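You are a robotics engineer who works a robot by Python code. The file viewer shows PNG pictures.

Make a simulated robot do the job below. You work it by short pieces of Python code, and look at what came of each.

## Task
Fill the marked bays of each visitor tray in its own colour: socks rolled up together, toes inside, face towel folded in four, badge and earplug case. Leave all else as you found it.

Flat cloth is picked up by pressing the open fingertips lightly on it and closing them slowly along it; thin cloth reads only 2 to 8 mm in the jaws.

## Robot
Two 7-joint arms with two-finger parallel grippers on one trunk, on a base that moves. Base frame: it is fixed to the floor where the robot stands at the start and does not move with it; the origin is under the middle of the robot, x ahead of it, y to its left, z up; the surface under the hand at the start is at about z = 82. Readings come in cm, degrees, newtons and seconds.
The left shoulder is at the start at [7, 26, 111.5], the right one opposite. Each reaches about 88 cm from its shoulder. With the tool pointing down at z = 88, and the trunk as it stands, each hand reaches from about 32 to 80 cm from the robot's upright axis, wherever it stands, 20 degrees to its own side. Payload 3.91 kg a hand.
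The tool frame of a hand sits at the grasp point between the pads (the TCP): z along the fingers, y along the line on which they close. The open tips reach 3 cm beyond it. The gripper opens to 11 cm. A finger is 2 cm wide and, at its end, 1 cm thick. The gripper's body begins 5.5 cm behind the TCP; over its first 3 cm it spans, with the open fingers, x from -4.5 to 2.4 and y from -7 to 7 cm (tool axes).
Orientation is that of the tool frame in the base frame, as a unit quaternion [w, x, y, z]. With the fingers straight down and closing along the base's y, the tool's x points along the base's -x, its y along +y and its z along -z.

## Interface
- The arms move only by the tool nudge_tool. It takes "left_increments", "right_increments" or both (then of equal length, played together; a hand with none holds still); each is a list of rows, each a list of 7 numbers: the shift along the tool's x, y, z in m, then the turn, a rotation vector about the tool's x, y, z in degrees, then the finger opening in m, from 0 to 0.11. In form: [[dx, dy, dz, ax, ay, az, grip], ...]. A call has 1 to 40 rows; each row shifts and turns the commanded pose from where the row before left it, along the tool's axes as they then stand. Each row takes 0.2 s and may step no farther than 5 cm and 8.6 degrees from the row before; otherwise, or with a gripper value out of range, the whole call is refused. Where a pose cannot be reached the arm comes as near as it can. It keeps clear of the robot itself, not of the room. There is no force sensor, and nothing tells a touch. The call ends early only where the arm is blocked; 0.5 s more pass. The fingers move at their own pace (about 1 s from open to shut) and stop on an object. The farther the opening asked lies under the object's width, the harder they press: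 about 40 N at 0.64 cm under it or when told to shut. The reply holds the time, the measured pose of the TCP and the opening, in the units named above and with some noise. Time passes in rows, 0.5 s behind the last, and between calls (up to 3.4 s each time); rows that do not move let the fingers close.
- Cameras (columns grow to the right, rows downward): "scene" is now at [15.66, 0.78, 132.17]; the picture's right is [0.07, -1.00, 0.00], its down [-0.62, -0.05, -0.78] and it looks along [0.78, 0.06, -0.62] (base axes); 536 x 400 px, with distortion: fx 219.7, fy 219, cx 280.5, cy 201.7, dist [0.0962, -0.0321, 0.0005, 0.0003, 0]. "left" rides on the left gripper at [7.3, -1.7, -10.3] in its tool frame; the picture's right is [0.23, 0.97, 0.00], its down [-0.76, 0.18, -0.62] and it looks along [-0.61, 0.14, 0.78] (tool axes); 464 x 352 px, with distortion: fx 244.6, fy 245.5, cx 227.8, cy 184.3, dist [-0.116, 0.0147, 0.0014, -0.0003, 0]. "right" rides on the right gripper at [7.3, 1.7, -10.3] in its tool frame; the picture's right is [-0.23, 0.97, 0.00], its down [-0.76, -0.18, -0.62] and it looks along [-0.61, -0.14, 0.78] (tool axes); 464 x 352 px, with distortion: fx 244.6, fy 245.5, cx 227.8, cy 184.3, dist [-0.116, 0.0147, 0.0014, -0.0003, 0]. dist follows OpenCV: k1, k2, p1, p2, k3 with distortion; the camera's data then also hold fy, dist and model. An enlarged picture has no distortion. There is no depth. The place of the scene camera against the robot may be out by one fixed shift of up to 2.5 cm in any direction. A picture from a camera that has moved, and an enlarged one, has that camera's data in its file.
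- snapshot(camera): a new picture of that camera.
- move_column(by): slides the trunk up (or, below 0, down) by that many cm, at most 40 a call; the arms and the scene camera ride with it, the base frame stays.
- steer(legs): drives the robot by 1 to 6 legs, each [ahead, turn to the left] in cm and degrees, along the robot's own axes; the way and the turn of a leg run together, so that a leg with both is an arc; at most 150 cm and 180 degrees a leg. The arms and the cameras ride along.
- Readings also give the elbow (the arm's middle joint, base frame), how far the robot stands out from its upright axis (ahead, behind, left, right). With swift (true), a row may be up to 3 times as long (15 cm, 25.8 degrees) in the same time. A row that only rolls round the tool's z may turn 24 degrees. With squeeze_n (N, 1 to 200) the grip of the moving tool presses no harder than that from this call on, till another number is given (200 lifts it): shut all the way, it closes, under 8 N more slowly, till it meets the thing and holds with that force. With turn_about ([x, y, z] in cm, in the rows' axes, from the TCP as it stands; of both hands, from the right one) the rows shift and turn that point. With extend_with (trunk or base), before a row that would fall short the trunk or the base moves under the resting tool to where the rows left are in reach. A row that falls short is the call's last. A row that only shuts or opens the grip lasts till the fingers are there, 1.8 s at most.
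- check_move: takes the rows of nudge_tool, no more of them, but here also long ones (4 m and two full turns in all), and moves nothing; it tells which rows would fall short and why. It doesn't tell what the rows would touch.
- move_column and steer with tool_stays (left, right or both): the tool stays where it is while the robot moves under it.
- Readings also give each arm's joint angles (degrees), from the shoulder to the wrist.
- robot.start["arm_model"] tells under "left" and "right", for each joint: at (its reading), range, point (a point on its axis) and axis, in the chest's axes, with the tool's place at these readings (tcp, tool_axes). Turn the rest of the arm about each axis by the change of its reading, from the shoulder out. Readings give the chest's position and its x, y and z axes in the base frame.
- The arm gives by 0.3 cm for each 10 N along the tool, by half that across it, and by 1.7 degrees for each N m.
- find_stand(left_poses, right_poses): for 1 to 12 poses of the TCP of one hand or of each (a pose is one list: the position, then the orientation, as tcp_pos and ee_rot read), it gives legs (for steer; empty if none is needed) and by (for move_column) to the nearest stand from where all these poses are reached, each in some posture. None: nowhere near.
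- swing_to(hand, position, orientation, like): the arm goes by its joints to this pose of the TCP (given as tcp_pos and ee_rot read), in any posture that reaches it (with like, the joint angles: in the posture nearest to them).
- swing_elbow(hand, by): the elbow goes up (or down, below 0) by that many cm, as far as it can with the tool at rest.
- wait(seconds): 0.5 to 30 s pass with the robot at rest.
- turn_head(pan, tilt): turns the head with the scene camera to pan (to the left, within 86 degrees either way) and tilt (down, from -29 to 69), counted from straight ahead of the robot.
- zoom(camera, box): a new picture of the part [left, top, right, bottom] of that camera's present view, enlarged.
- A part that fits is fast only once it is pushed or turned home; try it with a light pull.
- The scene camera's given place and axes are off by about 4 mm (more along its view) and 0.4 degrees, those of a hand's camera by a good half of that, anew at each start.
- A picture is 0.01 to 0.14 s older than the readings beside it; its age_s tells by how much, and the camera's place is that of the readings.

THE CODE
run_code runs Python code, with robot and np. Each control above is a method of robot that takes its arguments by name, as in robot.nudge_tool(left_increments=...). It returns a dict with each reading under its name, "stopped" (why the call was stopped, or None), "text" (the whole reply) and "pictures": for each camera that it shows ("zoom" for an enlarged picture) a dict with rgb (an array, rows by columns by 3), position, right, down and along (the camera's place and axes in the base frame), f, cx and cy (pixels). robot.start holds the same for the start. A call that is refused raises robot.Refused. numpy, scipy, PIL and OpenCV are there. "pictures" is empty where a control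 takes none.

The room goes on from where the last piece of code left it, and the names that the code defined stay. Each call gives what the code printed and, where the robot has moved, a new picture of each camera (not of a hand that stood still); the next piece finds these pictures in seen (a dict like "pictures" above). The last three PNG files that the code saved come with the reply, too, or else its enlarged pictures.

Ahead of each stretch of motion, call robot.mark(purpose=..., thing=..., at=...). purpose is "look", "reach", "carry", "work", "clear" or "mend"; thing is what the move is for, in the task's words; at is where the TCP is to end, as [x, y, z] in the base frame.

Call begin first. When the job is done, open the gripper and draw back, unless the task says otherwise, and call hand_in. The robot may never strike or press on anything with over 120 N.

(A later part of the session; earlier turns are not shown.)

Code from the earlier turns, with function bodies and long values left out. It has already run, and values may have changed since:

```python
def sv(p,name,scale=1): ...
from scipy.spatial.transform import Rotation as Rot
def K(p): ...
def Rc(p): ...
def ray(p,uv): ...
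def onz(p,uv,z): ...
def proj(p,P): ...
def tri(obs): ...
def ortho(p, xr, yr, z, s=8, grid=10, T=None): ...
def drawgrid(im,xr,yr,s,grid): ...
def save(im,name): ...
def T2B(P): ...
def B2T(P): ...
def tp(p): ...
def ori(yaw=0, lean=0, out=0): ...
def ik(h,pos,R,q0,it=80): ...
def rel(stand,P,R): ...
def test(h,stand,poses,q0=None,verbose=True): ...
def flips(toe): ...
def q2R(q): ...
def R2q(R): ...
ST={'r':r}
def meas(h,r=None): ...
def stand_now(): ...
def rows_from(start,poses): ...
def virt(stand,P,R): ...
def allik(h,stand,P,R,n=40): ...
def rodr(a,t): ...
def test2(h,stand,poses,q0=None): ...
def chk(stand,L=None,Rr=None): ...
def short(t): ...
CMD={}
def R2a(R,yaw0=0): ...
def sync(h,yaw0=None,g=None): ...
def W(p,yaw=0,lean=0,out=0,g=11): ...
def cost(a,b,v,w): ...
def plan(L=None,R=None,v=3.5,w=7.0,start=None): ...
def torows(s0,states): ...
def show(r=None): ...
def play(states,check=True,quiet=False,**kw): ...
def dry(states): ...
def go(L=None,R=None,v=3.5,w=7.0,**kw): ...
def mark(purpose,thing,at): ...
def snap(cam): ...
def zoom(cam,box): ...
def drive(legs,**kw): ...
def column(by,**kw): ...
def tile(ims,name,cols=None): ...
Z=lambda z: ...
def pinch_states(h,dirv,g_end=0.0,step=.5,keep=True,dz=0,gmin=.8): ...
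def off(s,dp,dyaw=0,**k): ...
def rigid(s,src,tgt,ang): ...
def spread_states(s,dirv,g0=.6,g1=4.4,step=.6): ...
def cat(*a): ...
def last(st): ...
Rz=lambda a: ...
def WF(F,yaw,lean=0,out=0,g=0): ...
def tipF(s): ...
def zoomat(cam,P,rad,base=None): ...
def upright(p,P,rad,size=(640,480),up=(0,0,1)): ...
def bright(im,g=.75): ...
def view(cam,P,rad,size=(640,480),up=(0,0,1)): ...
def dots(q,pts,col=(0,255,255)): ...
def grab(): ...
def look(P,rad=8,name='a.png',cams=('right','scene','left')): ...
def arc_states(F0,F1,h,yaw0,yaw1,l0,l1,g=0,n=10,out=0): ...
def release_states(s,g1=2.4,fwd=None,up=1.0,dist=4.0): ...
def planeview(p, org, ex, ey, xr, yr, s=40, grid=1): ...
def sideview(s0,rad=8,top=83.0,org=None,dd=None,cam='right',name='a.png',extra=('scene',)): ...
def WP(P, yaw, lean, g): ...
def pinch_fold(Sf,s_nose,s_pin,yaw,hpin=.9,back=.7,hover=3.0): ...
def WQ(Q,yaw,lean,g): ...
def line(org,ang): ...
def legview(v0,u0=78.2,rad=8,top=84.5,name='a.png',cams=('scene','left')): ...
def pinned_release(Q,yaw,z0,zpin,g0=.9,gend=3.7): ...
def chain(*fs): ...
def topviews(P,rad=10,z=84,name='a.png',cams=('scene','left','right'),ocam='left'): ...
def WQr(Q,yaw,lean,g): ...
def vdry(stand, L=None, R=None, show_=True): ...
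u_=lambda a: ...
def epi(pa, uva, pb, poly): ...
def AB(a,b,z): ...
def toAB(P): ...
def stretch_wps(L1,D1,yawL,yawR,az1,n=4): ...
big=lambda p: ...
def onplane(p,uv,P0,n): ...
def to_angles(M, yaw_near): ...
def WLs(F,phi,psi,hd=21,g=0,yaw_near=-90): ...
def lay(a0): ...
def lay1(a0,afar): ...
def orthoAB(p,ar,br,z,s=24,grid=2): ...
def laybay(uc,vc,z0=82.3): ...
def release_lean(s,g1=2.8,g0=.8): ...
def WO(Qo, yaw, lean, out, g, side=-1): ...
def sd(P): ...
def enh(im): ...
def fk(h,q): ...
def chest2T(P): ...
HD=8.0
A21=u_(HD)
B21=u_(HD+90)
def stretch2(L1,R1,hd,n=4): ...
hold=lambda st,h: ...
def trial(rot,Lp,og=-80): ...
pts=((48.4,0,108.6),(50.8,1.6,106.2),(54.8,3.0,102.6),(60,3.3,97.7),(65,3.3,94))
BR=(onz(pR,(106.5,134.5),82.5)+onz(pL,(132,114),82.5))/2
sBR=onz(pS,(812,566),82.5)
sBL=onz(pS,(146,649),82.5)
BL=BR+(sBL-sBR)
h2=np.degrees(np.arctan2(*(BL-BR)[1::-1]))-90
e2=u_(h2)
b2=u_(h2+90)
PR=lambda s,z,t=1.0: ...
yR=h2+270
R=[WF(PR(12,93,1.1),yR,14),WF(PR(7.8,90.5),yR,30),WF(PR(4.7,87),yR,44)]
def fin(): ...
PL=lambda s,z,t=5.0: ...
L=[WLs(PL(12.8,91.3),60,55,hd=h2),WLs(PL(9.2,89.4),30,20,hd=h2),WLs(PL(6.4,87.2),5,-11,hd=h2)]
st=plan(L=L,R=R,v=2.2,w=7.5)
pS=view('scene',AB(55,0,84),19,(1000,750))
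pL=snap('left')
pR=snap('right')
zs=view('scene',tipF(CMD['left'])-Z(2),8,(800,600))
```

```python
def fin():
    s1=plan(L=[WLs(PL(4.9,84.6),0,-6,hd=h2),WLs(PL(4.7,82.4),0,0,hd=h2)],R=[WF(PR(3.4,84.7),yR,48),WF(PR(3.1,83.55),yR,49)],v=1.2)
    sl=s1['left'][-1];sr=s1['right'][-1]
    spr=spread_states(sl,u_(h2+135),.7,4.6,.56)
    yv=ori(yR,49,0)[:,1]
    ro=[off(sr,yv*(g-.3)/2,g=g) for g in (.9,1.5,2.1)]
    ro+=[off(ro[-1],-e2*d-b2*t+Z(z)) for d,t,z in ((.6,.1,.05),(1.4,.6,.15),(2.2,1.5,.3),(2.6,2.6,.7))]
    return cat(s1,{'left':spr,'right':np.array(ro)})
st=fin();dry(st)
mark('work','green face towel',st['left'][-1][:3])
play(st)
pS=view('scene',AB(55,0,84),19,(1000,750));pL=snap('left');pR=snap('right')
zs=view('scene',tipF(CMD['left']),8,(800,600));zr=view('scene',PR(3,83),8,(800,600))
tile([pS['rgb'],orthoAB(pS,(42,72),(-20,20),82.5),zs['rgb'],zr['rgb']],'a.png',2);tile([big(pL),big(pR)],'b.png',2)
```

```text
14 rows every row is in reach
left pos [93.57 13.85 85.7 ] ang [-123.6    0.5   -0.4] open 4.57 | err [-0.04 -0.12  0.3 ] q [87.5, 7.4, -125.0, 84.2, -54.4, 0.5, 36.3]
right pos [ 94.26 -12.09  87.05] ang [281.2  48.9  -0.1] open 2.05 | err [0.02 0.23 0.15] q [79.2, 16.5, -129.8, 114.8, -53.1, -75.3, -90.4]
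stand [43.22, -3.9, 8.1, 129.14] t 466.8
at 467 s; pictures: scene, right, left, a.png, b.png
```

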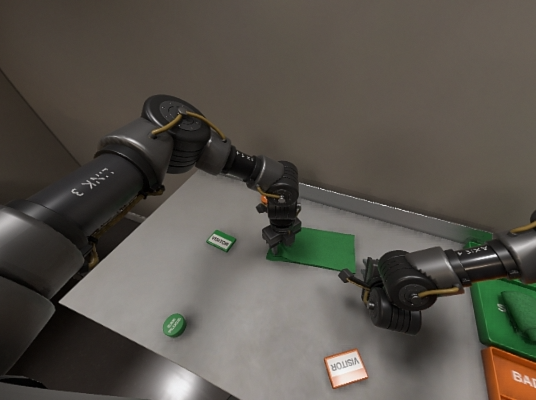

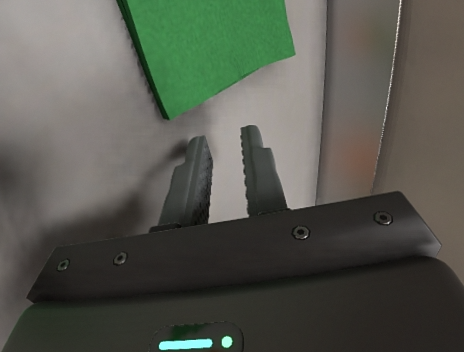

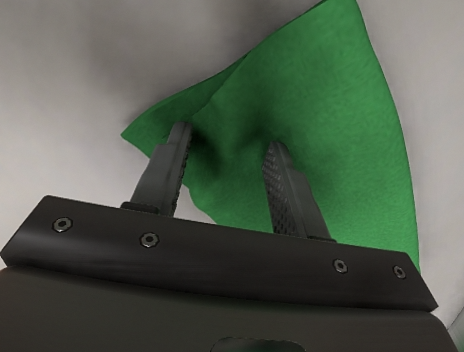

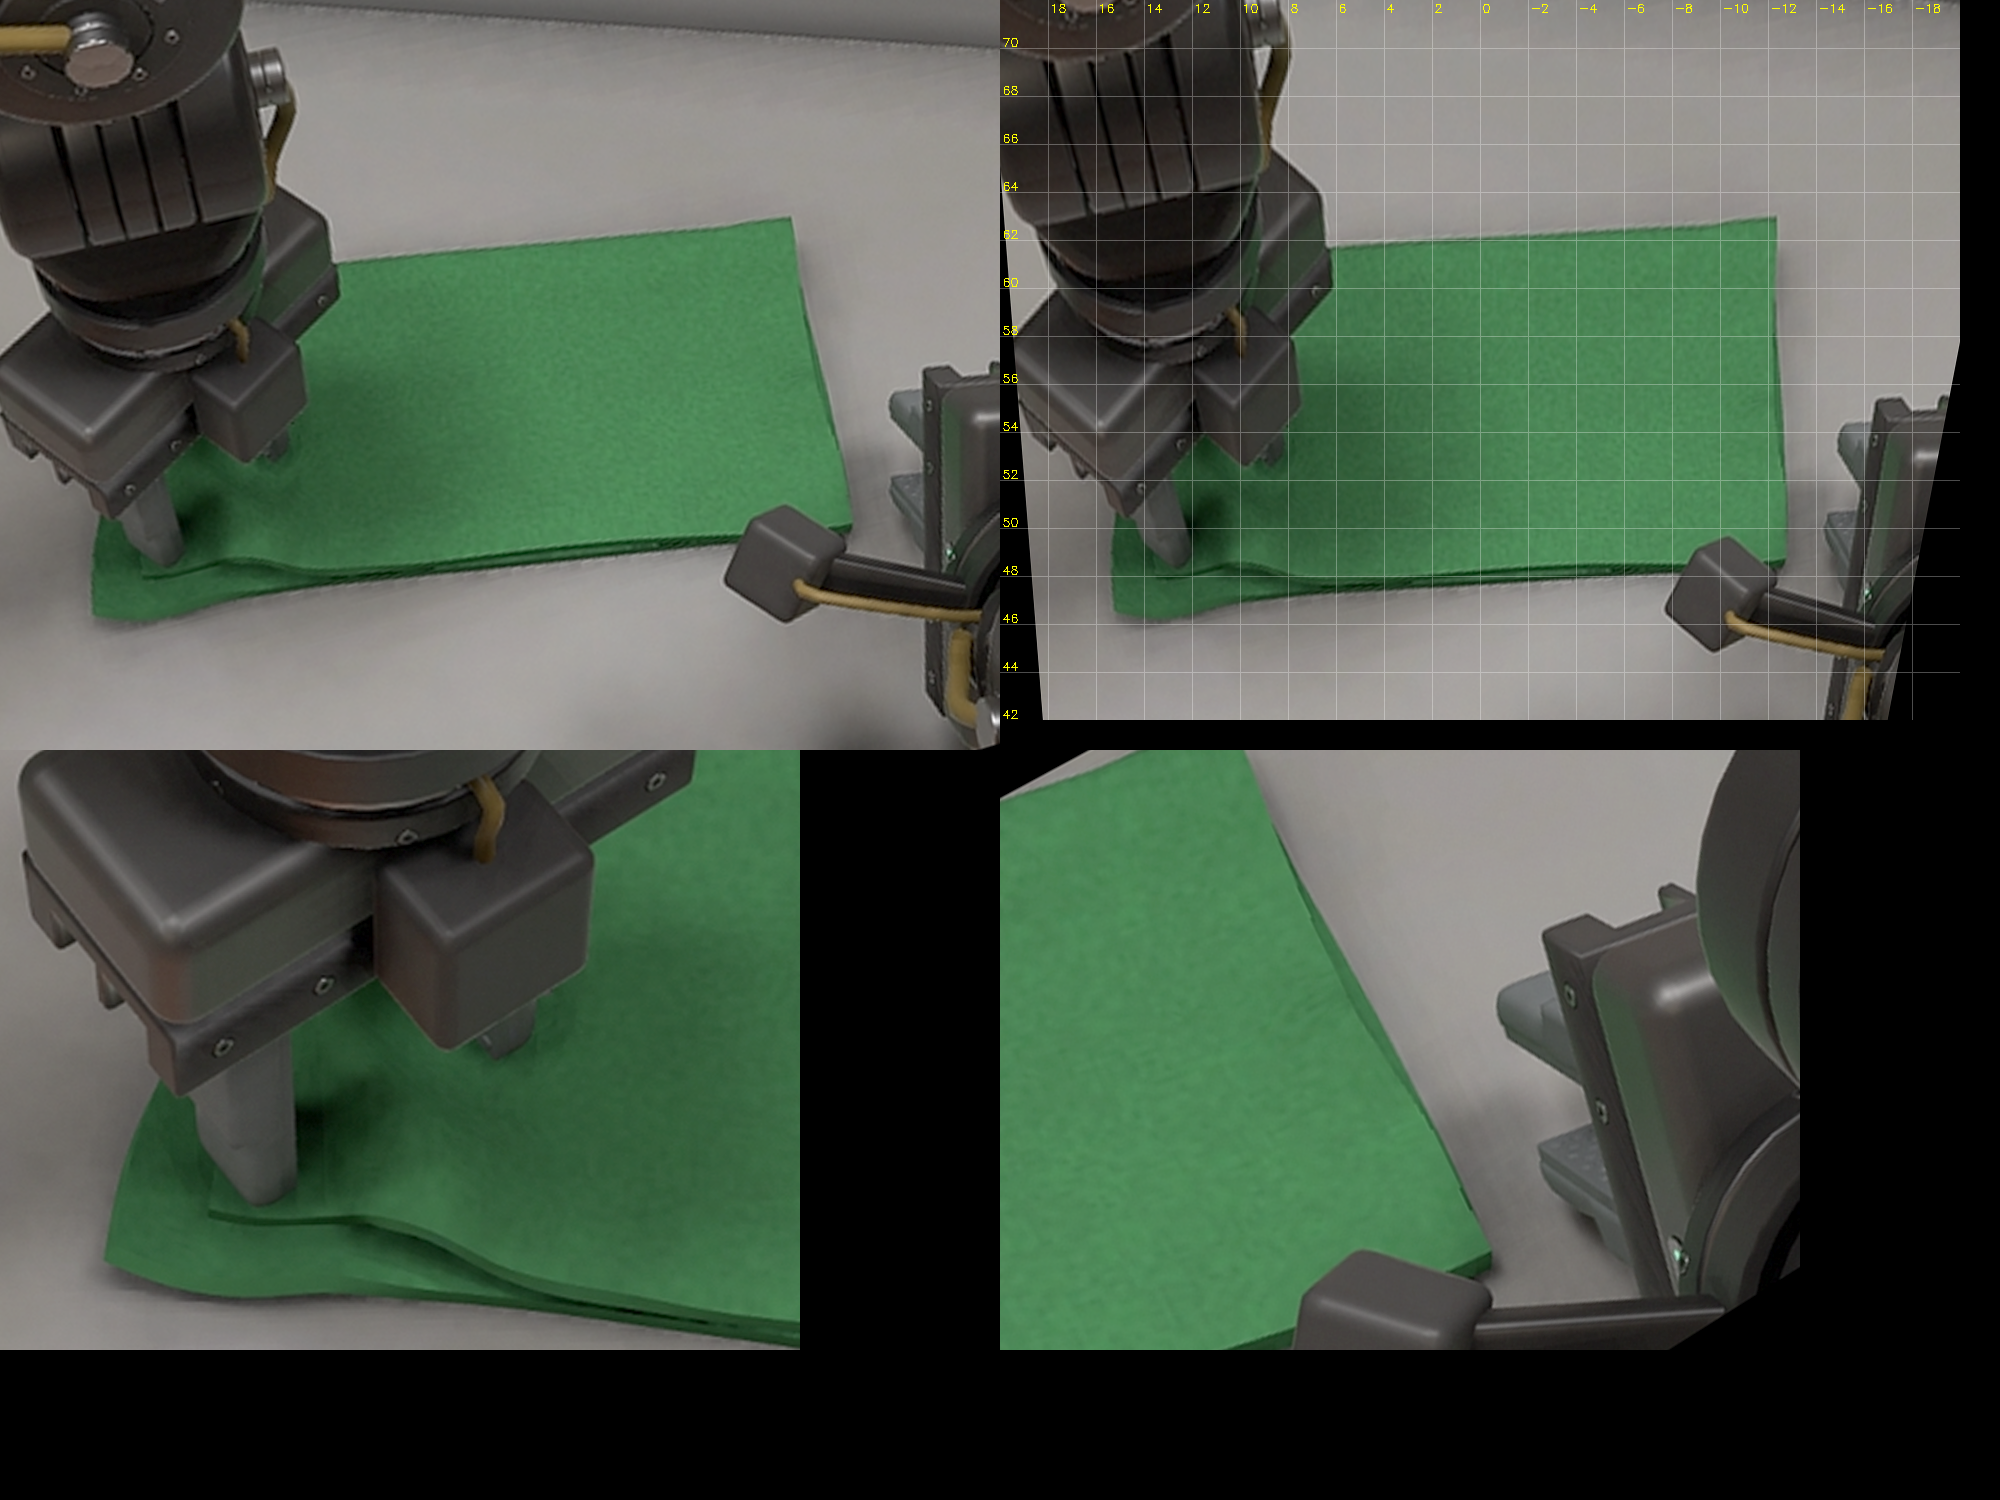

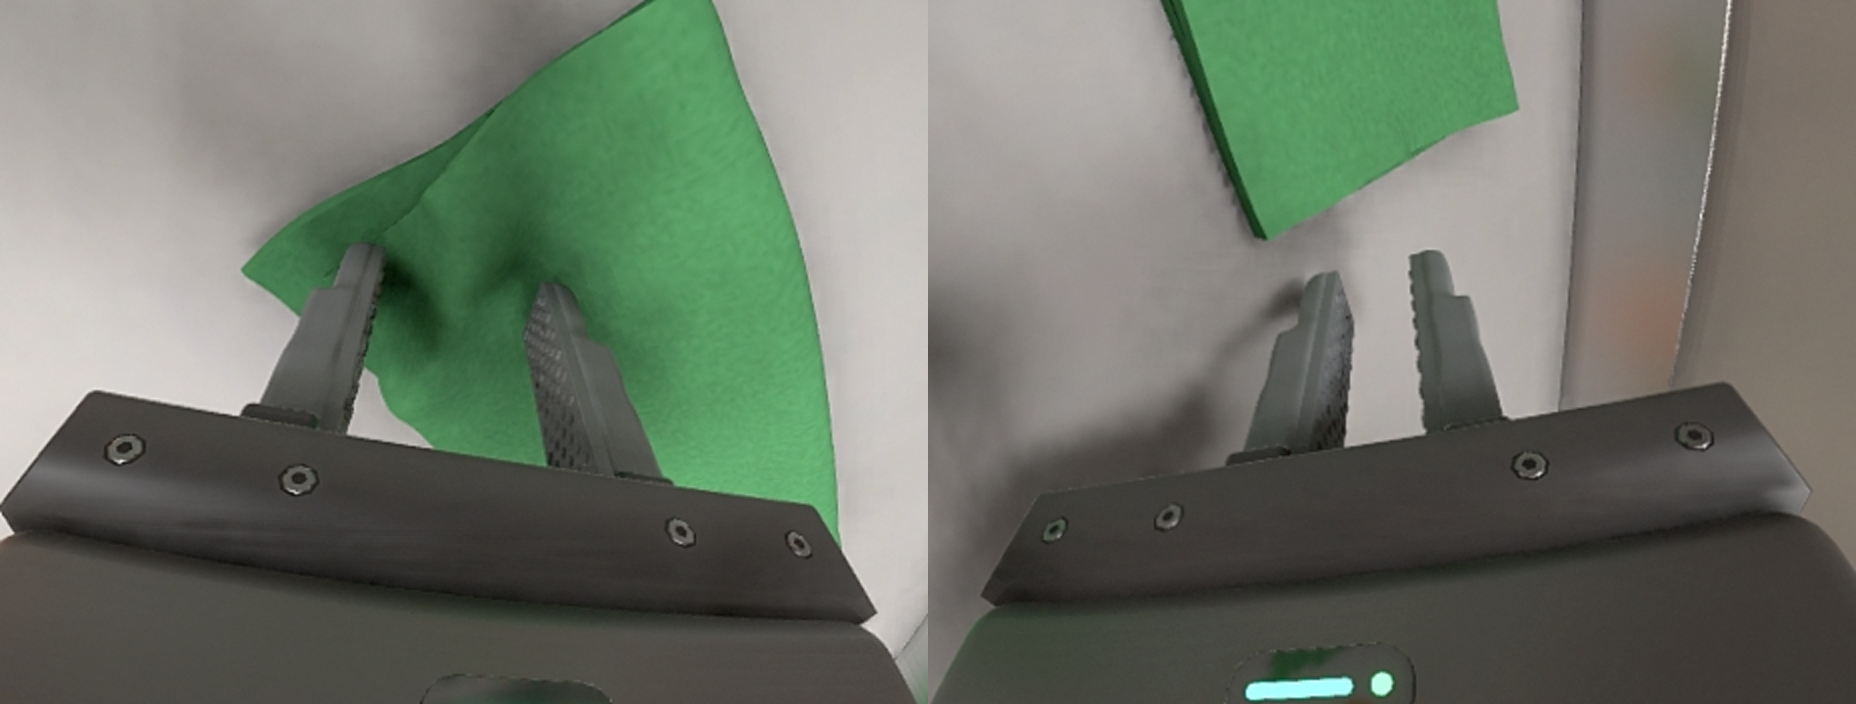

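```python
def neutral(stand,yaw_rel=180,z=None):
    u,v,hd,zc=stand;z=z or zc-27
    return W(np.array([u,v,0])+50*u_(hd)-18*u_(hd+90)+Z(z),hd+yaw_rel,0,0,0)
def pre_now(stand):
    # present pose stood upright, expressed at the virtual stand
    u,v,hd,zc=stand;o=[]
    for a,b,z,y,l in ((52,-17,90,270,20),(54,-14,97,240,0)):
        o.append(W(np.array([u,v,0])+a*u_(hd)+b*u_(hd+90)+Z(z+zc-129.1),hd+y,l,0,0))
    return o
def vtest(stand,R,yaw_rel=120):
    t=vdry(stand,R=pre_now(stand)+[neutral(stand,yaw_rel)]+R,show_=False);return 'OK' if 'every row' in t else t[22:150]
def laypath(uc,vc,l0=-16):
    return [WF((uc+10,vc+12,101),100,l0/2),WF((uc+9,vc,97.5),90,l0),WF((uc+6,vc,94),90,min(l0,-26)),WF((uc+2,vc,90),90,min(l0,-38)),WF((uc-4,vc,84.5),90,-52),WF((uc-8.5,vc,88),90,-50)]
for u0 in (43.2,47):
  for zc in (129.1,115):
    for hd in (18,8,-2,-12):
        print(u0,zc,hd,[vtest((u0,-3.6,hd,zc),laypath(99,-70.5,l0)) for l0 in (-20,-35)])
```

```text
43.2 129.1 18 ['OK', 'OK']
43.2 129.1 8 ['OK', 'OK']
43.2 129.1 -2 ['OK', 'OK']
43.2 129.1 -12 ['short: row 4, 5 (row 4: joint 3 at its end; short by 1.9 cm and 1.0 degrees; another posture of the arm reaches the last pose)', 'OK']
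43.2 115 18 ['OK', 'OK']
43.2 115 8 ['OK', 'OK']
43.2 115 -2 ['short: row 4 (row 4: joint 3 at its end; short by 0.6 cm and 0.0 degrees; another posture of the arm reaches the last pose)', 'OK']
43.2 115 -12 ['short: row 4, 5 (row 4: joint 3 at its end; short by 4.5 cm and 1.0 degrees; another posture of the arm reaches the last pose)', 'OK']
47 129.1 18 ['OK', 'OK']
47 129.1 8 ['OK', 'OK']
47 129.1 -2 ['OK', 'OK']
47 129.1 -12 ['OK', 'OK']
47 115 18 ['short: row 4, 5, 6, 7, 8, 9 (row 4: joint 3, 5 at its end; short by 10.6 cm and 8.0 degrees; another posture of the arm reaches ', 'short: row 4, 5, 6, 7, 8, 9 (row 4: joint 3, 5 at its end; short by 10.6 cm and 8.0 degrees; another posture of the arm reaches ']
47 115 8 ['OK', 'OK']
47 115 -2 ['OK', 'OK']
47 115 -12 ['OK', 'OK']
at 467 s; pictures: scene
```

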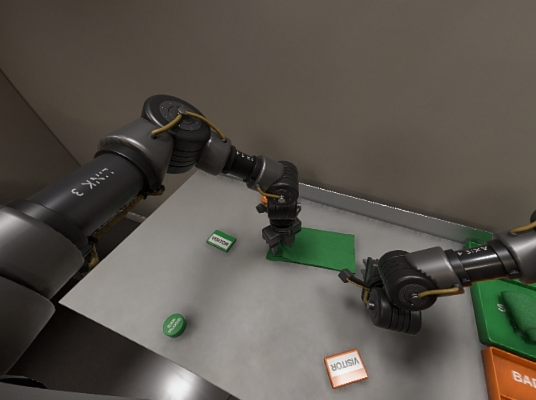

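```python
def ik_path(h,q0,states,stand=None,nsub=3):
    stand=stand or stand_now();m=robot.start['arm_model'][h];lim=np.array(m['range'],float)
    q=np.array(q0,float);out=[]
    for s in states:
        p,Rr=rel(stand,s[:3],ori(*s[3:6]))
        for it in range(25):
            P,Ax=fk(h,q);Rc_=Ax[7:].T
            e=np.r_[p-P[-1],20*Rot.from_matrix(Rr@Rc_.T).as_rotvec()]
            if np.linalg.norm(e)<.03: break
            J=np.array([np.r_[np.cross(Ax[i],P[-1]-P[i]),20*Ax[i]] for i in range(7)]).T
            w=np.clip(np.minimum(q-lim[:,0],lim[:,1]-q)/25,.08,1)
            Jw=J*w;dq=w*(Jw.T@np.linalg.solve(Jw@Jw.T+2.0*np.eye(6),np.clip(e,-3,3)))
            q=np.clip(q+np.degrees(dq),lim[:,0],lim[:,1])
        out.append(np.r_[q,np.linalg.norm(e)])
    return np.array(out)
qR=ST['r']['right_joint angles']
def vq(stand,R,yaw_rel=120):
    wp=pre_now(stand)+[neutral(stand,yaw_rel)]+R
    st=plan(R=wp[1:],start={'right':wp[0]})['right'];o=ik_path('right',qR,np.vstack([wp[0][None],st]),stand)
    return 'q4min %.0f err %.1f'%(o[:,3].min(),o[3:,7].max())
for hd in (18,8,0):
    for l0 in (-20,-30): print(hd,l0,vq((43.2,-3.85,hd,129.1),laypath(99,-70.5,l0)))
def pick(P,yaw,out,lean=0,z=82.6):
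    P=np.array([P[0],P[1],z]);return [WF(P+Z(9),yaw,lean,out),WF(P,yaw,lean,out)]
T_={'farBADGE':((113.4,-50),0,(10,20)),'farEAR':((113.4,-70),-35,(25,35,45)),'GB':((88.8,34.3),0,(10,20)),'OC':((111.5,27.8),45,(10,25,35)),'GC':((62.7,31),88,(25,35,45)),'nearEAR':((83,-70),-20,(10,25,35)),'nearBADGE':((83,-50),0,(-20,0)),'OB':((71,-10.6),35,(-20,0))}
for k,(P,yaw,outs) in T_.items():
    for hd in ((8,18,28) if 'far' in k else (28,38,48) if k in('GB','OC','GC') else (-5,8,18)):
        print(k,hd,[(o,vtest((43.2,-3.85,hd,121),pick(P,yaw,o),60)[:6],vq((43.2,-3.85,hd,121),pick(P,yaw,o),60)) for o in outs])
```

```text
18 -20 q4min 45 err 0.0
18 -30 q4min 62 err 0.0
8 -20 q4min 34 err 0.0
8 -30 q4min 56 err 0.0
0 -20 q4min 17 err 0.0
0 -30 q4min 46 err 0.0
farBADGE 8 [(10, 'OK', 'q4min 45 err 0.0'), (20, 'OK', 'q4min 64 err 0.0')]
farBADGE 18 [(10, 'OK', 'q4min 61 err 0.0'), (20, 'OK', 'q4min 76 err 0.0')]
farBADGE 28 [(10, 'short:', 'q4min 71 err 0.0'), (20, 'short:', 'q4min 83 err 0.0')]
farEAR 8 [(25, 'OK', 'q4min 25 err 0.0'), (35, 'OK', 'q4min 51 err 0.0'), (45, 'OK', 'q4min 63 err 0.0')]
farEAR 18 [(25, 'OK', 'q4min 45 err 0.0'), (35, 'OK', 'q4min 61 err 0.0'), (45, 'OK', 'q4min 70 err 0.0')]
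farEAR 28 [(25, 'short:', 'q4min 53 err 0.0'), (35, 'short:', 'q4min 66 err 0.0'), (45, 'short:', 'q4min 73 err 0.0')]
GB 28 [(10, 'short:', 'q4min 27 err 4.8'), (20, 'short:', 'q4min 31 err 7.4')]
GB 38 [(10, 'short:', 'q4min 24 err 4.9'), (20, 'short:', 'q4min 21 err 8.5')]
GB 48 [(10, 'short:', 'q4min 32 err 11.4'), (20, 'short:', 'q4min 69 err 14.5')]
OC 28 [(10, 'short:', 'q4min 13 err 2.6'), (25, 'short:', 'q4min 32 err 0.0'), (35, 'short:', 'q4min 54 err 0.0')]
OC 38 [(10, 'OK', 'q4min 16 err 0.0'), (25, 'OK', 'q4min 58 err 0.0'), (35, 'OK', 'q4min 71 err 0.0')]
OC 48 [(10, 'OK', 'q4min 51 err 0.0'), (25, 'OK', 'q4min 74 err 0.0'), (35, 'OK', 'q4min 84 err 0.0')]
GC 28 [(25, 'short:', 'q4min 91 err 0.0'), (35, 'short:', 'q4min 91 err 0.0'), (45, 'short:', 'q4min 91 err 0.0')]
GC 38 [(25, 'OK', 'q4min 91 err 0.0'), (35, 'OK', 'q4min 91 err 0.0'), (45, 'OK', 'q4min 91 err 0.1')]
GC 48 [(25, 'short:', 'q4min 91 err 1.0'), (35, 'short:', 'q4min 91 err 1.9'), (45, 'short:', 'q4min 91 err 2.3')]
nearEAR -5 [(10, 'OK', 'q4min 86 err 0.0'), (25, 'OK', 'q4min 91 err 0.0'), (35, 'OK', 'q4min 91 err 0.0')]
nearEAR 8 [(10, 'short:', 'q4min 88 err 0.0'), (25, 'OK', 'q4min 91 err 0.0'), (35, 'OK', 'q4min 91 err 0.0')]
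nearEAR 18 [(10, 'short:', 'q4min 88 err 1.2'), (25, 'OK', 'q4min 91 err 0.0'), (35, 'OK', 'q4min 91 err 0.0')]
nearBADGE -5 [(-20, 'OK', 'q4min 90 err 0.0'), (0, 'OK', 'q4min 91 err 0.0')]
nearBADGE 8 [(-20, 'OK', 'q4min 91 err 0.0'), (0, 'OK', 'q4min 91 err 0.0')]
nearBADGE 18 [(-20, 'short:', 'q4min 91 err 8.0'), (0, 'short:', 'q4min 91 err 10.5')]
OB -5 [(-20, 'short:', 'q4min 91 err 0.5'), (0, 'short:', 'q4min 91 err 3.4')]
OB 8 [(-20, 'short:', 'q4min 91 err 4.1'), (0, 'short:', 'q4min 91 err 6.5')]
OB 18 [(-20, 'short:', 'q4min 91 err 7.3'), (0, 'short:', 'q4min 91 err 9.3')]
at 467 s; pictures: scene
```

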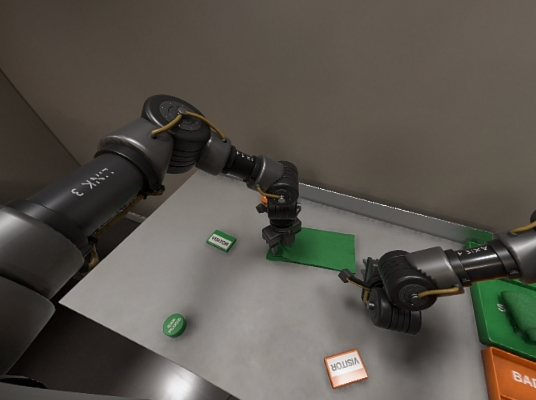

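```python
def both(stand,wp,yr=90):
    return vtest(stand,wp,yr)[:60].replace('short: ','').replace('at its end; short by','')+' | '+vq(stand,wp,yr)
for zc in (129.1,116):
  for hd in (18,25):
    S=(43.2,-3.85,hd,zc);print('---',S)
    print('OC',both(S,pick((111.5,27.8),50,40)),'##',both(S,pick((111.5,27.8),50,50)))
    print('GC',both(S,pick((62.7,31),88,30)),'##',both(S,pick((62.7,31),110,30)))
    print('GB',both(S,pick((88.8,34.3),180,-15),150),'##',both(S,pick((88.8,34.3),180,-25),150))
    print('farB',both(S,pick((113.4,-50),180,-15),150),'##',both(S,pick((113.4,-50),180,-25),150))
    print('farE',both(S,pick((113.4,-70),-30,30),40),'##',both(S,pick((113.4,-70),-30,40),40))
    print('nearE',both(S,pick((83,-70),-30,40),40),'##',both(S,pick((83,-70),-10,40),40))
for hd in (-20,-30,-40):
    S=(43.2,-3.85,hd,129.1)
    print('OB',hd,[both(S,pick((71,-10.6),y,o),yr) for y,o,yr in ((35,0,60),(35,-15,60),(215,0,200),(215,15,200))])
```

```text
--- (43.2, -3.85, 18, 129.1)
OC row 5 (row 5: joint 2, 3  0.7 cm  | q4min 10 err 0.1 ## OK | q4min 32 err 0.0
GC row 4, 5 (row 4: joint 2  1.2 cm  | q4min 82 err 1.2 ## OK | q4min 80 err 0.0
GB row 4, 5 (row 4: the arm would meet the other arm; sh | q4min 38 err 11.4 ## row 4, 5 (row 4: the arm would meet the other arm; sh | q4min 44 err 11.9
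farB OK | q4min 63 err 0.0 ## OK | q4min 74 err 0.0
farE row 3, 4, 5 (row 3: joint 3, 7  2 | q4min 42 err 0.0 ## row 3, 4, 5 (row 3: joint 3, 7  2 | q4min 55 err 0.0
nearE row 3, 4, 5 (row 3: joint 3, 7  2 | q4min 91 err 0.2 ## row 3, 4, 5 (row 3: joint 3, 7  2 | q4min 91 err 0.0
--- (43.2, -3.85, 25, 129.1)
OC OK | q4min 40 err 0.0 ## OK | q4min 50 err 0.0
GC OK | q4min 88 err 0.0 ## OK | q4min 86 err 0.0
GB row 4, 5 (row 4: the arm would meet the other arm; sh | q4min 31 err 6.8 ## row 4, 5 (row 4: the arm would meet the other arm; sh | q4min 41 err 6.7
farB OK | q4min 69 err 0.0 ## OK | q4min 78 err 0.0
farE row 3, 4, 5 (row 3: joint 3, 7  2 | q4min 49 err 0.0 ## row 3, 4, 5 (row 3: joint 3, 7  2 | q4min 58 err 0.0
nearE row 3, 4, 5 (row 3: joint 3, 7  2 | q4min 91 err 3.1 ## row 3, 4, 5 (row 3: joint 3, 7  2 | q4min 90 err 2.3
--- (43.2, -3.85, 18, 116)
OC OK | q4min 45 err 0.0 ## OK | q4min 58 err 0.0
GC row 4, 5 (row 4: joint 2  3.3 cm  | q4min 91 err 4.0 ## OK | q4min 91 err 0.0
GB row 4, 5 (row 4: the arm would meet the other arm; sh | q4min 47 err 10.9 ## row 4, 5 (row 4: the arm would meet the other arm; sh | q4min 55 err 11.5
farB OK | q4min 73 err 0.0 ## OK | q4min 85 err 0.0
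farE row 3, 4, 5 (row 3: joint 3, 7  2 | q4min 58 err 0.0 ## row 3, 4, 5 (row 3: joint 3, 7  2 | q4min 71 err 0.0
nearE row 3, 4, 5 (row 3: joint 3, 7  2 | q4min 91 err 11.9 ## row 3, 4, 5 (row 3: joint 3, 7  2 | q4min 91 err 1.0
--- (43.2, -3.85, 25, 116)
OC OK | q4min 59 err 0.0 ## OK | q4min 70 err 0.0
GC OK | q4min 91 err 0.4 ## OK | q4min 91 err 0.0
GB row 4, 5 (row 4: the arm would meet the other arm; sh | q4min 40 err 6.0 ## row 4, 5 (row 4: the arm would meet the other arm; sh | q4min 49 err 6.8
farB OK | q4min 78 err 0.0 ## OK | q4min 88 err 0.0
farE row 3, 4, 5 (row 3: joint 3, 7  2 | q4min 58 err 0.0 ## row 3, 4, 5 (row 3: joint 3, 7  2 | q4min 72 err 0.0
nearE row 3, 4, 5 (row 3: joint 3, 7  2 | q4min 91 err 13.0 ## row 3, 4, 5 (row 3: joint 3, 7  2 | q4min 91 err 5.0
OB -20 ['OK | q4min 91 err 0.0', 'OK | q4min 91 err 0.0', 'OK | q4min 91 err 0.0', 'OK | q4min 91 err 0.0']
OB -30 ['row 3, 4, 5 (row 3: joint 3, 7  2 | q4min 91 err 0.0', 'row 3, 4, 5 (row 3: joint 3, 7  2 | q4min 84 err 2.2', 'OK | q4min 91 err 0.0', 'row 4, 5 (row 4: joint 2, 5  1.9  | q4min 84 err 2.2']
OB -40 ['row 4, 5 (row 4: joint 2, 5  1.9  | q4min 91 err 2.1', 'row 4, 5 (row 4: joint 2, 5  7.3  | q4min 83 err 10.5', 'row 4, 5 (row 4: joint 2, 5  2.1  | q4min 91 err 2.1', 'row 4, 5 (row 4: joint 2, 5  7.2  | q4min 84 err 10.5']
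at 467 s; pictures: scene
```

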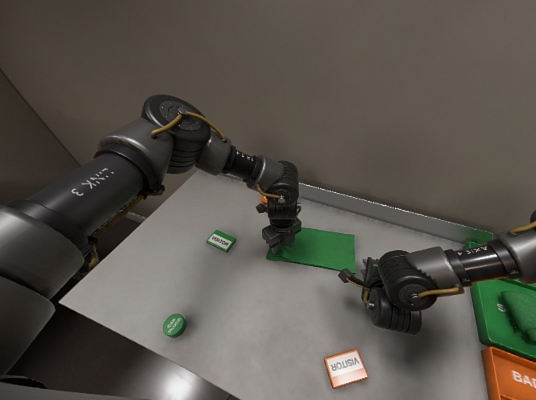

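```python
sl=CMD['left'];sr=CMD['right'];Fr=tipF(sr)
L=[off(sl,Z(1.2)),off(sl,Z(5)+B21*1,g=5),W(AB(45,23,98),-105,0,0,5),W(AB(38,38,104),-80,0,0,5)]
Pm=(BL+BR)/2+e2*6.6+b2*.6
R=[WF(Fr+Z(1.0)+e2*.2,yR,43,0,2.3),WF(Fr+e2*1.2+Z(4.5),yR-7,20,0,3),W(Pm-e2*2-b2*9+Z(94),yR-46,3,0,5),W(Pm+Z(93),h2+180,0,0,6.5)]
st=plan(L=L,R=R,v=3.2,w=7.5);dry(st)
mark('reach','green face towel',R[-1][:3])
play(st)
pS=view('scene',AB(55,1,83),19,(1000,750));pR=snap('right')
tile([orthoAB(pS,(42,68),(-18,20),83),orthoAB(pR,(42,68),(-18,20),83),pS['rgb']],'a.png',2)
```

```text
18 rows every row is in reach
left pos [ 75.47  38.89 103.95] ang [-80.   -0.2   0. ] open 4.95 | err [-0.08 -0.18 -0.05] q [118.5, 59.3, -126.3, 133.4, -72.3, 2.7, 72.0]
right pos [98.74  5.18 93.08] ang [191.3   0.2  -0. ] open 6.47 | err [0.02 0.14 0.08] q [88.2, -8.0, -110.6, 60.9, -71.3, 8.0, -22.7]
stand [43.22, -3.88, 8.1, 129.16] t 470.8
at 471 s; pictures: scene, right, left, a.png
```

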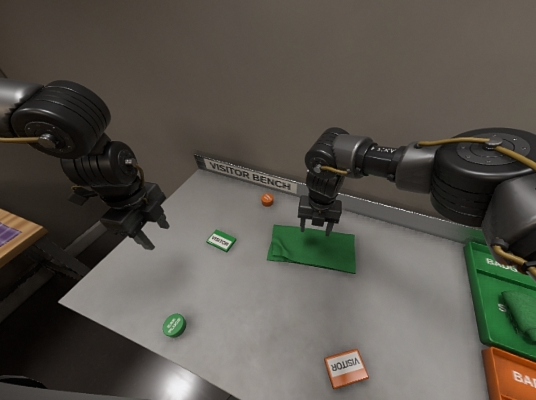

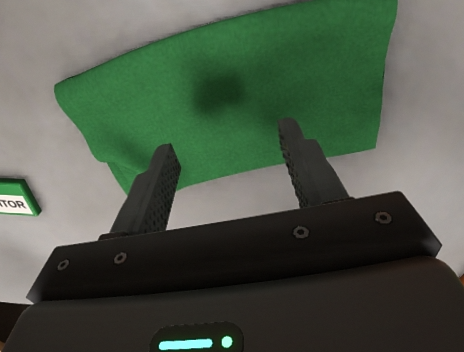

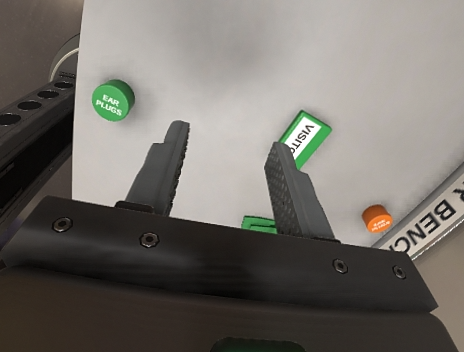

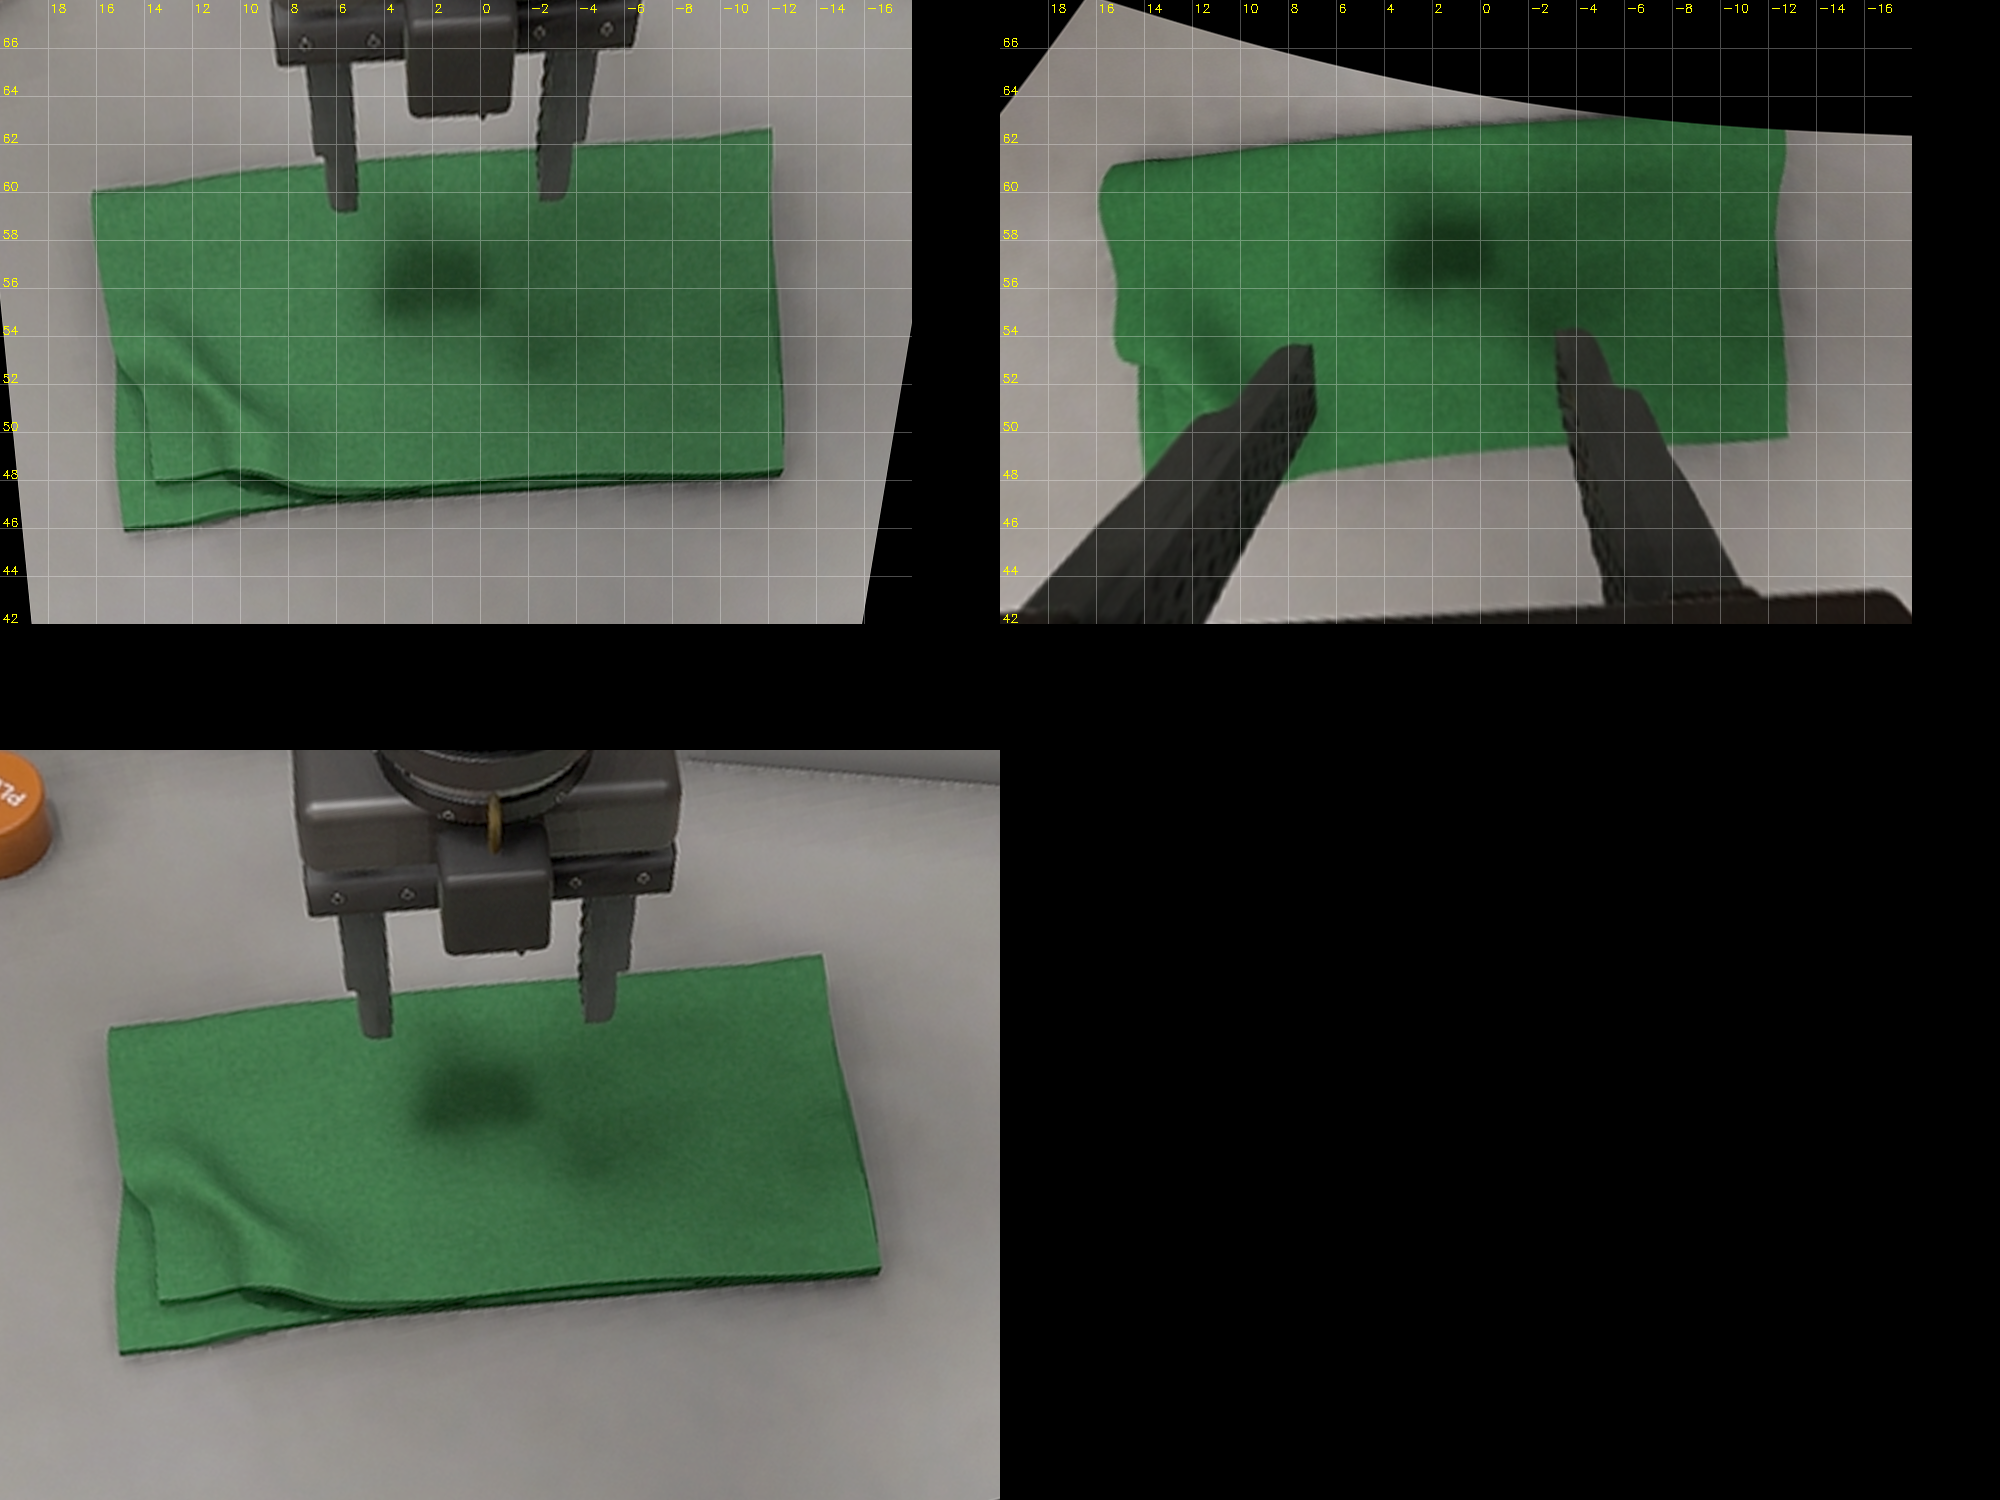

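```python
P=AB(56.0,1.85,85.27)
s1=plan(R=[W(P+Z(2),192,0,0,6.5),W(P,192,0,0,6.5)],v=[2.5,1.0])
st=chain(lambda:s1,lambda:{'right':pinch_states('right',A21,keep=False,step=.5,gmin=1.4,dz=.1)})
dry(st);print(ik_path('right',ST['r']['right_joint angles'],st['right'])[:,3].min())
mark('reach','green face towel',P)
play(st)
pS=view('scene',AB(55,1.5,84),15,(900,650));pR=snap('right')
tile([pS['rgb'],big(pR)],'a.png',2)
```

```text
20 rows every row is in reach
48.47924779541071
left pos [ 75.37  38.98 103.99] ang [-80.   -0.1  -0.1] open 4.95 | err [-0.17 -0.09 -0.01] q [118.5, 59.3, -126.3, 133.4, -72.3, 2.7, 72.0]
right pos [98.49  6.03 85.76] ang [192.   -0.3  -0.3] open 0.88 | err [0.1  0.25 0.39] q [80.2, -12.2, -115.7, 50.0, -65.3, 7.1, -28.1]
stand [43.14, -3.84, 8.1, 129.1] t 478.0
at 478 s; pictures: scene, right, a.png
```

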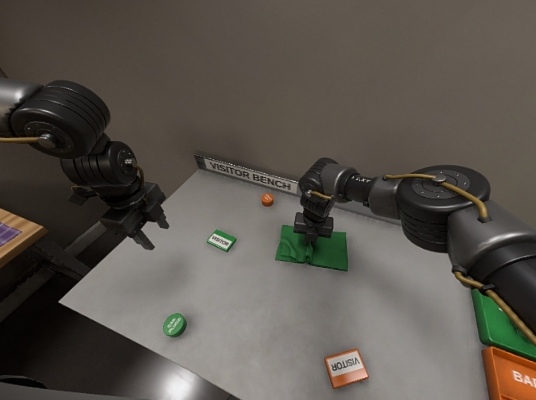

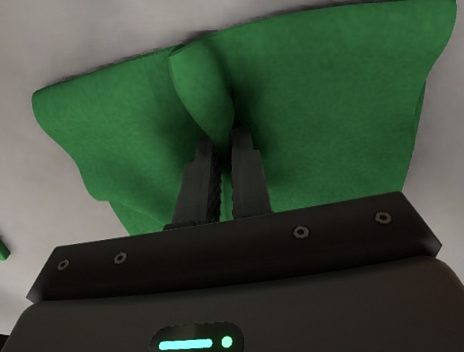

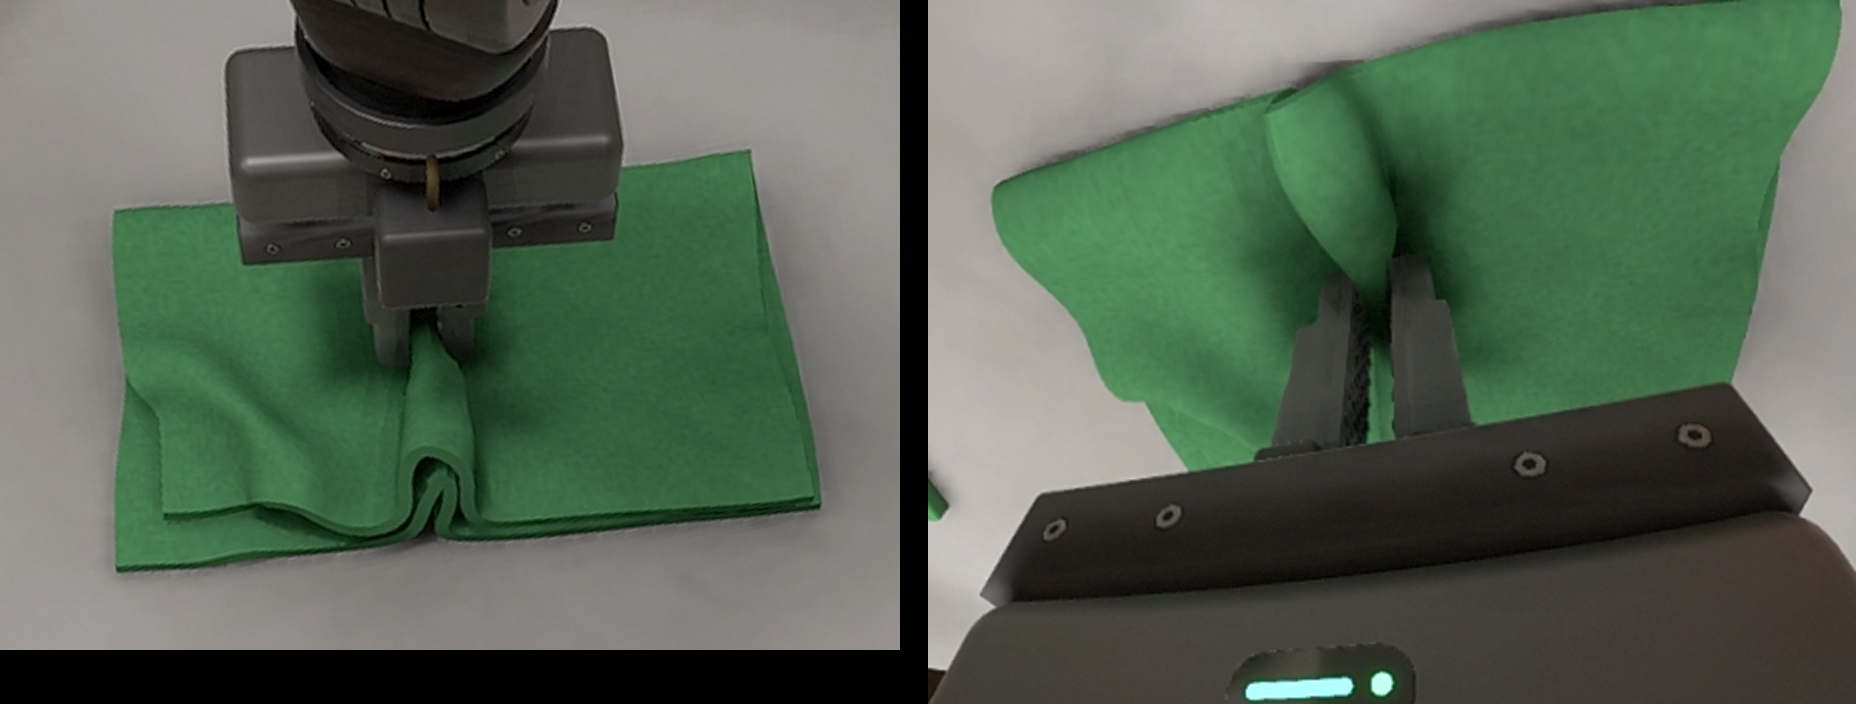

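```python
s=CMD['right'];vc=-70.6
up=[off(s,Z(6)),off(s,Z(13.5)-B21*1.0),W((98,-8,105),170,0,0,0),W((98,-32,106),130,-6,0,0),WF((104,-55,102.7),102,-20)]
ly=[WF((108.8,-68,98),90,-30),WF((106.6,vc,94.6),90,-31),WF((103,vc,91.7),90,-36),WF((98.8,vc,88),90,-43),WF((94.9,vc,84.5),90,-52)]
sU=plan(R=up,v=[2.2,3,3.3,3.3,3.3])
full=plan(R=up+ly,v=[2.2,3,3.3,3.3,3.3,3,2.2,2,1.8,1.6])
al=chain(lambda:full,lambda:{'right':release_lean(CMD['right'])})
dry(al);o=ik_path('right',ST['r']['right_joint angles'],al['right']);print(np.round(o[::3]))
mark('look','green TOWEL bay',s[:3])
ST['r']=robot.turn_head(pan=-36,tilt=46)
pS=view('scene',np.array([98,-62,84.]),26,(900,900))
tile([ortho(pS,(78,122),(-86,-36),85,s=18,grid=2)],'a.png',1)
```

```text
50 rows every row is in reach
[[  80.  -12. -116.   51.  -66.    7.  -28.    0.]
 [  88.   -9. -112.   60.  -70.    9.  -23.    0.]
 [  97.   -4. -110.   71.  -73.   13.  -17.    0.]
 [ 103.   11. -107.   91.  -75.   12.    3.    0.]
 [ 104.   26. -108.  102.  -76.   10.   16.    0.]
 [ 106.   41. -108.  108.  -76.    7.   24.    0.]
 [ 107.   56. -109.  109.  -76.    4.   25.    0.]
 [ 107.   68. -108.  102.  -74.    2.   19.    0.]
 [ 103.   74. -104.   90.  -70.    0.   10.    0.]
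 [  97.   76. -103.   74.  -58.    2.    4.    0.]
 [  89.   75. -105.   61.  -45.    9.   -0.    0.]
 [  80.   81. -106.   68.  -32.    8.    2.    0.]
 [  70.   87. -110.   77.  -11.    5.    5.    0.]
 [  60.   87. -117.   79.   13.    2.    9.    0.]
 [  52.   84. -122.   76.   32.   -0.   12.    0.]
 [  53.   85. -122.   77.   29.    0.   12.    0.]
 [  53.   90. -122.   83.   30.   -0.    8.    0.]]
at 480 s; pictures: scene, a.png
```

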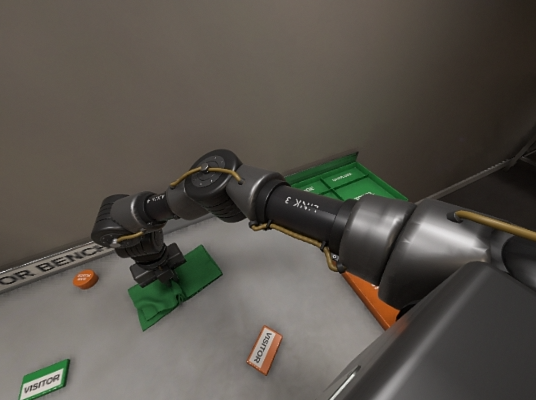

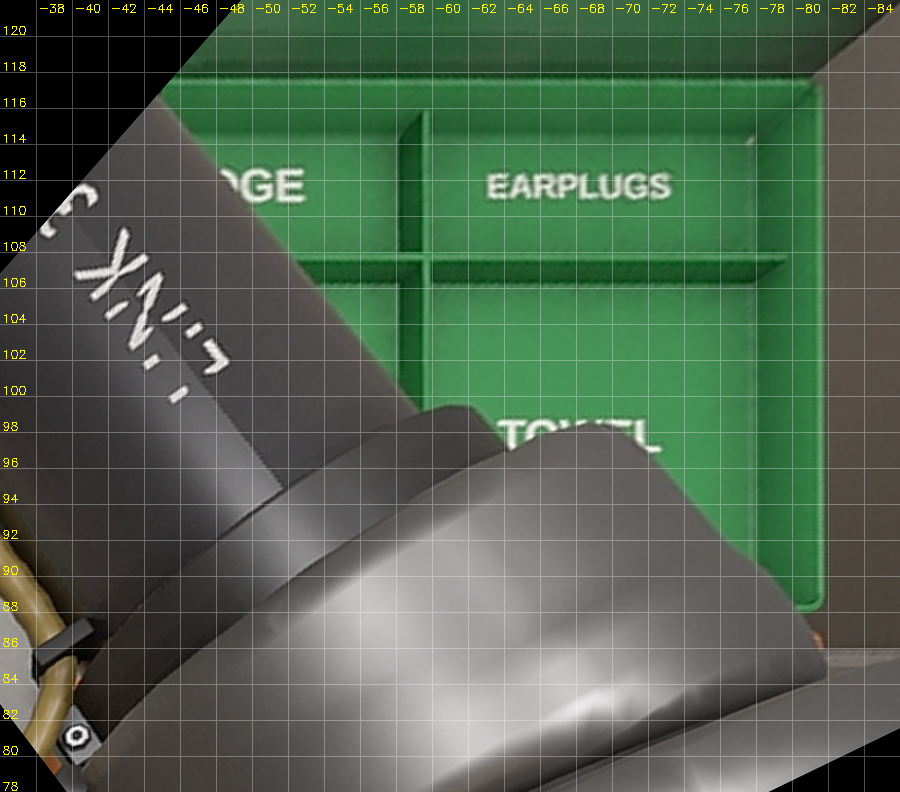

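```python
mark('carry','green face towel',ly[-1][:3])
print(len(full['right']))
if len(full['right'])>40:
    k=len(full['right'])-40
    full=plan(R=up+ly,v=[2.6,3.4,3.9,3.9,3.9,3.2,2.3,2.1,1.9,1.7],w=8);print(len(full['right']))
play(full)
Pc=np.array([98.5,-70.5,84])
pS=view('scene',Pc,14,(900,704));pR=snap('right')
tile([pS['rgb'],big(pR)],'a.png',2)
```

```text
43
38
left pos [ 75.4   38.92 103.97] ang [-80.   -0.1  -0.1] open 4.95 | err [-0.14 -0.15 -0.03] q [118.3, 59.2, -126.3, 133.3, -72.2, 2.6, 71.9]
right pos [ 92.68 -70.42  86.35] ang [ 89.8 -52.    0.1] open 0.85 | err [0.14 0.18 0.  ] q [52.8, 84.2, -123.6, 76.3, 31.6, -0.5, 12.4]
stand [43.24, -3.82, 8.1, 129.13] t 487.6
at 488 s; pictures: scene, right, a.png
```

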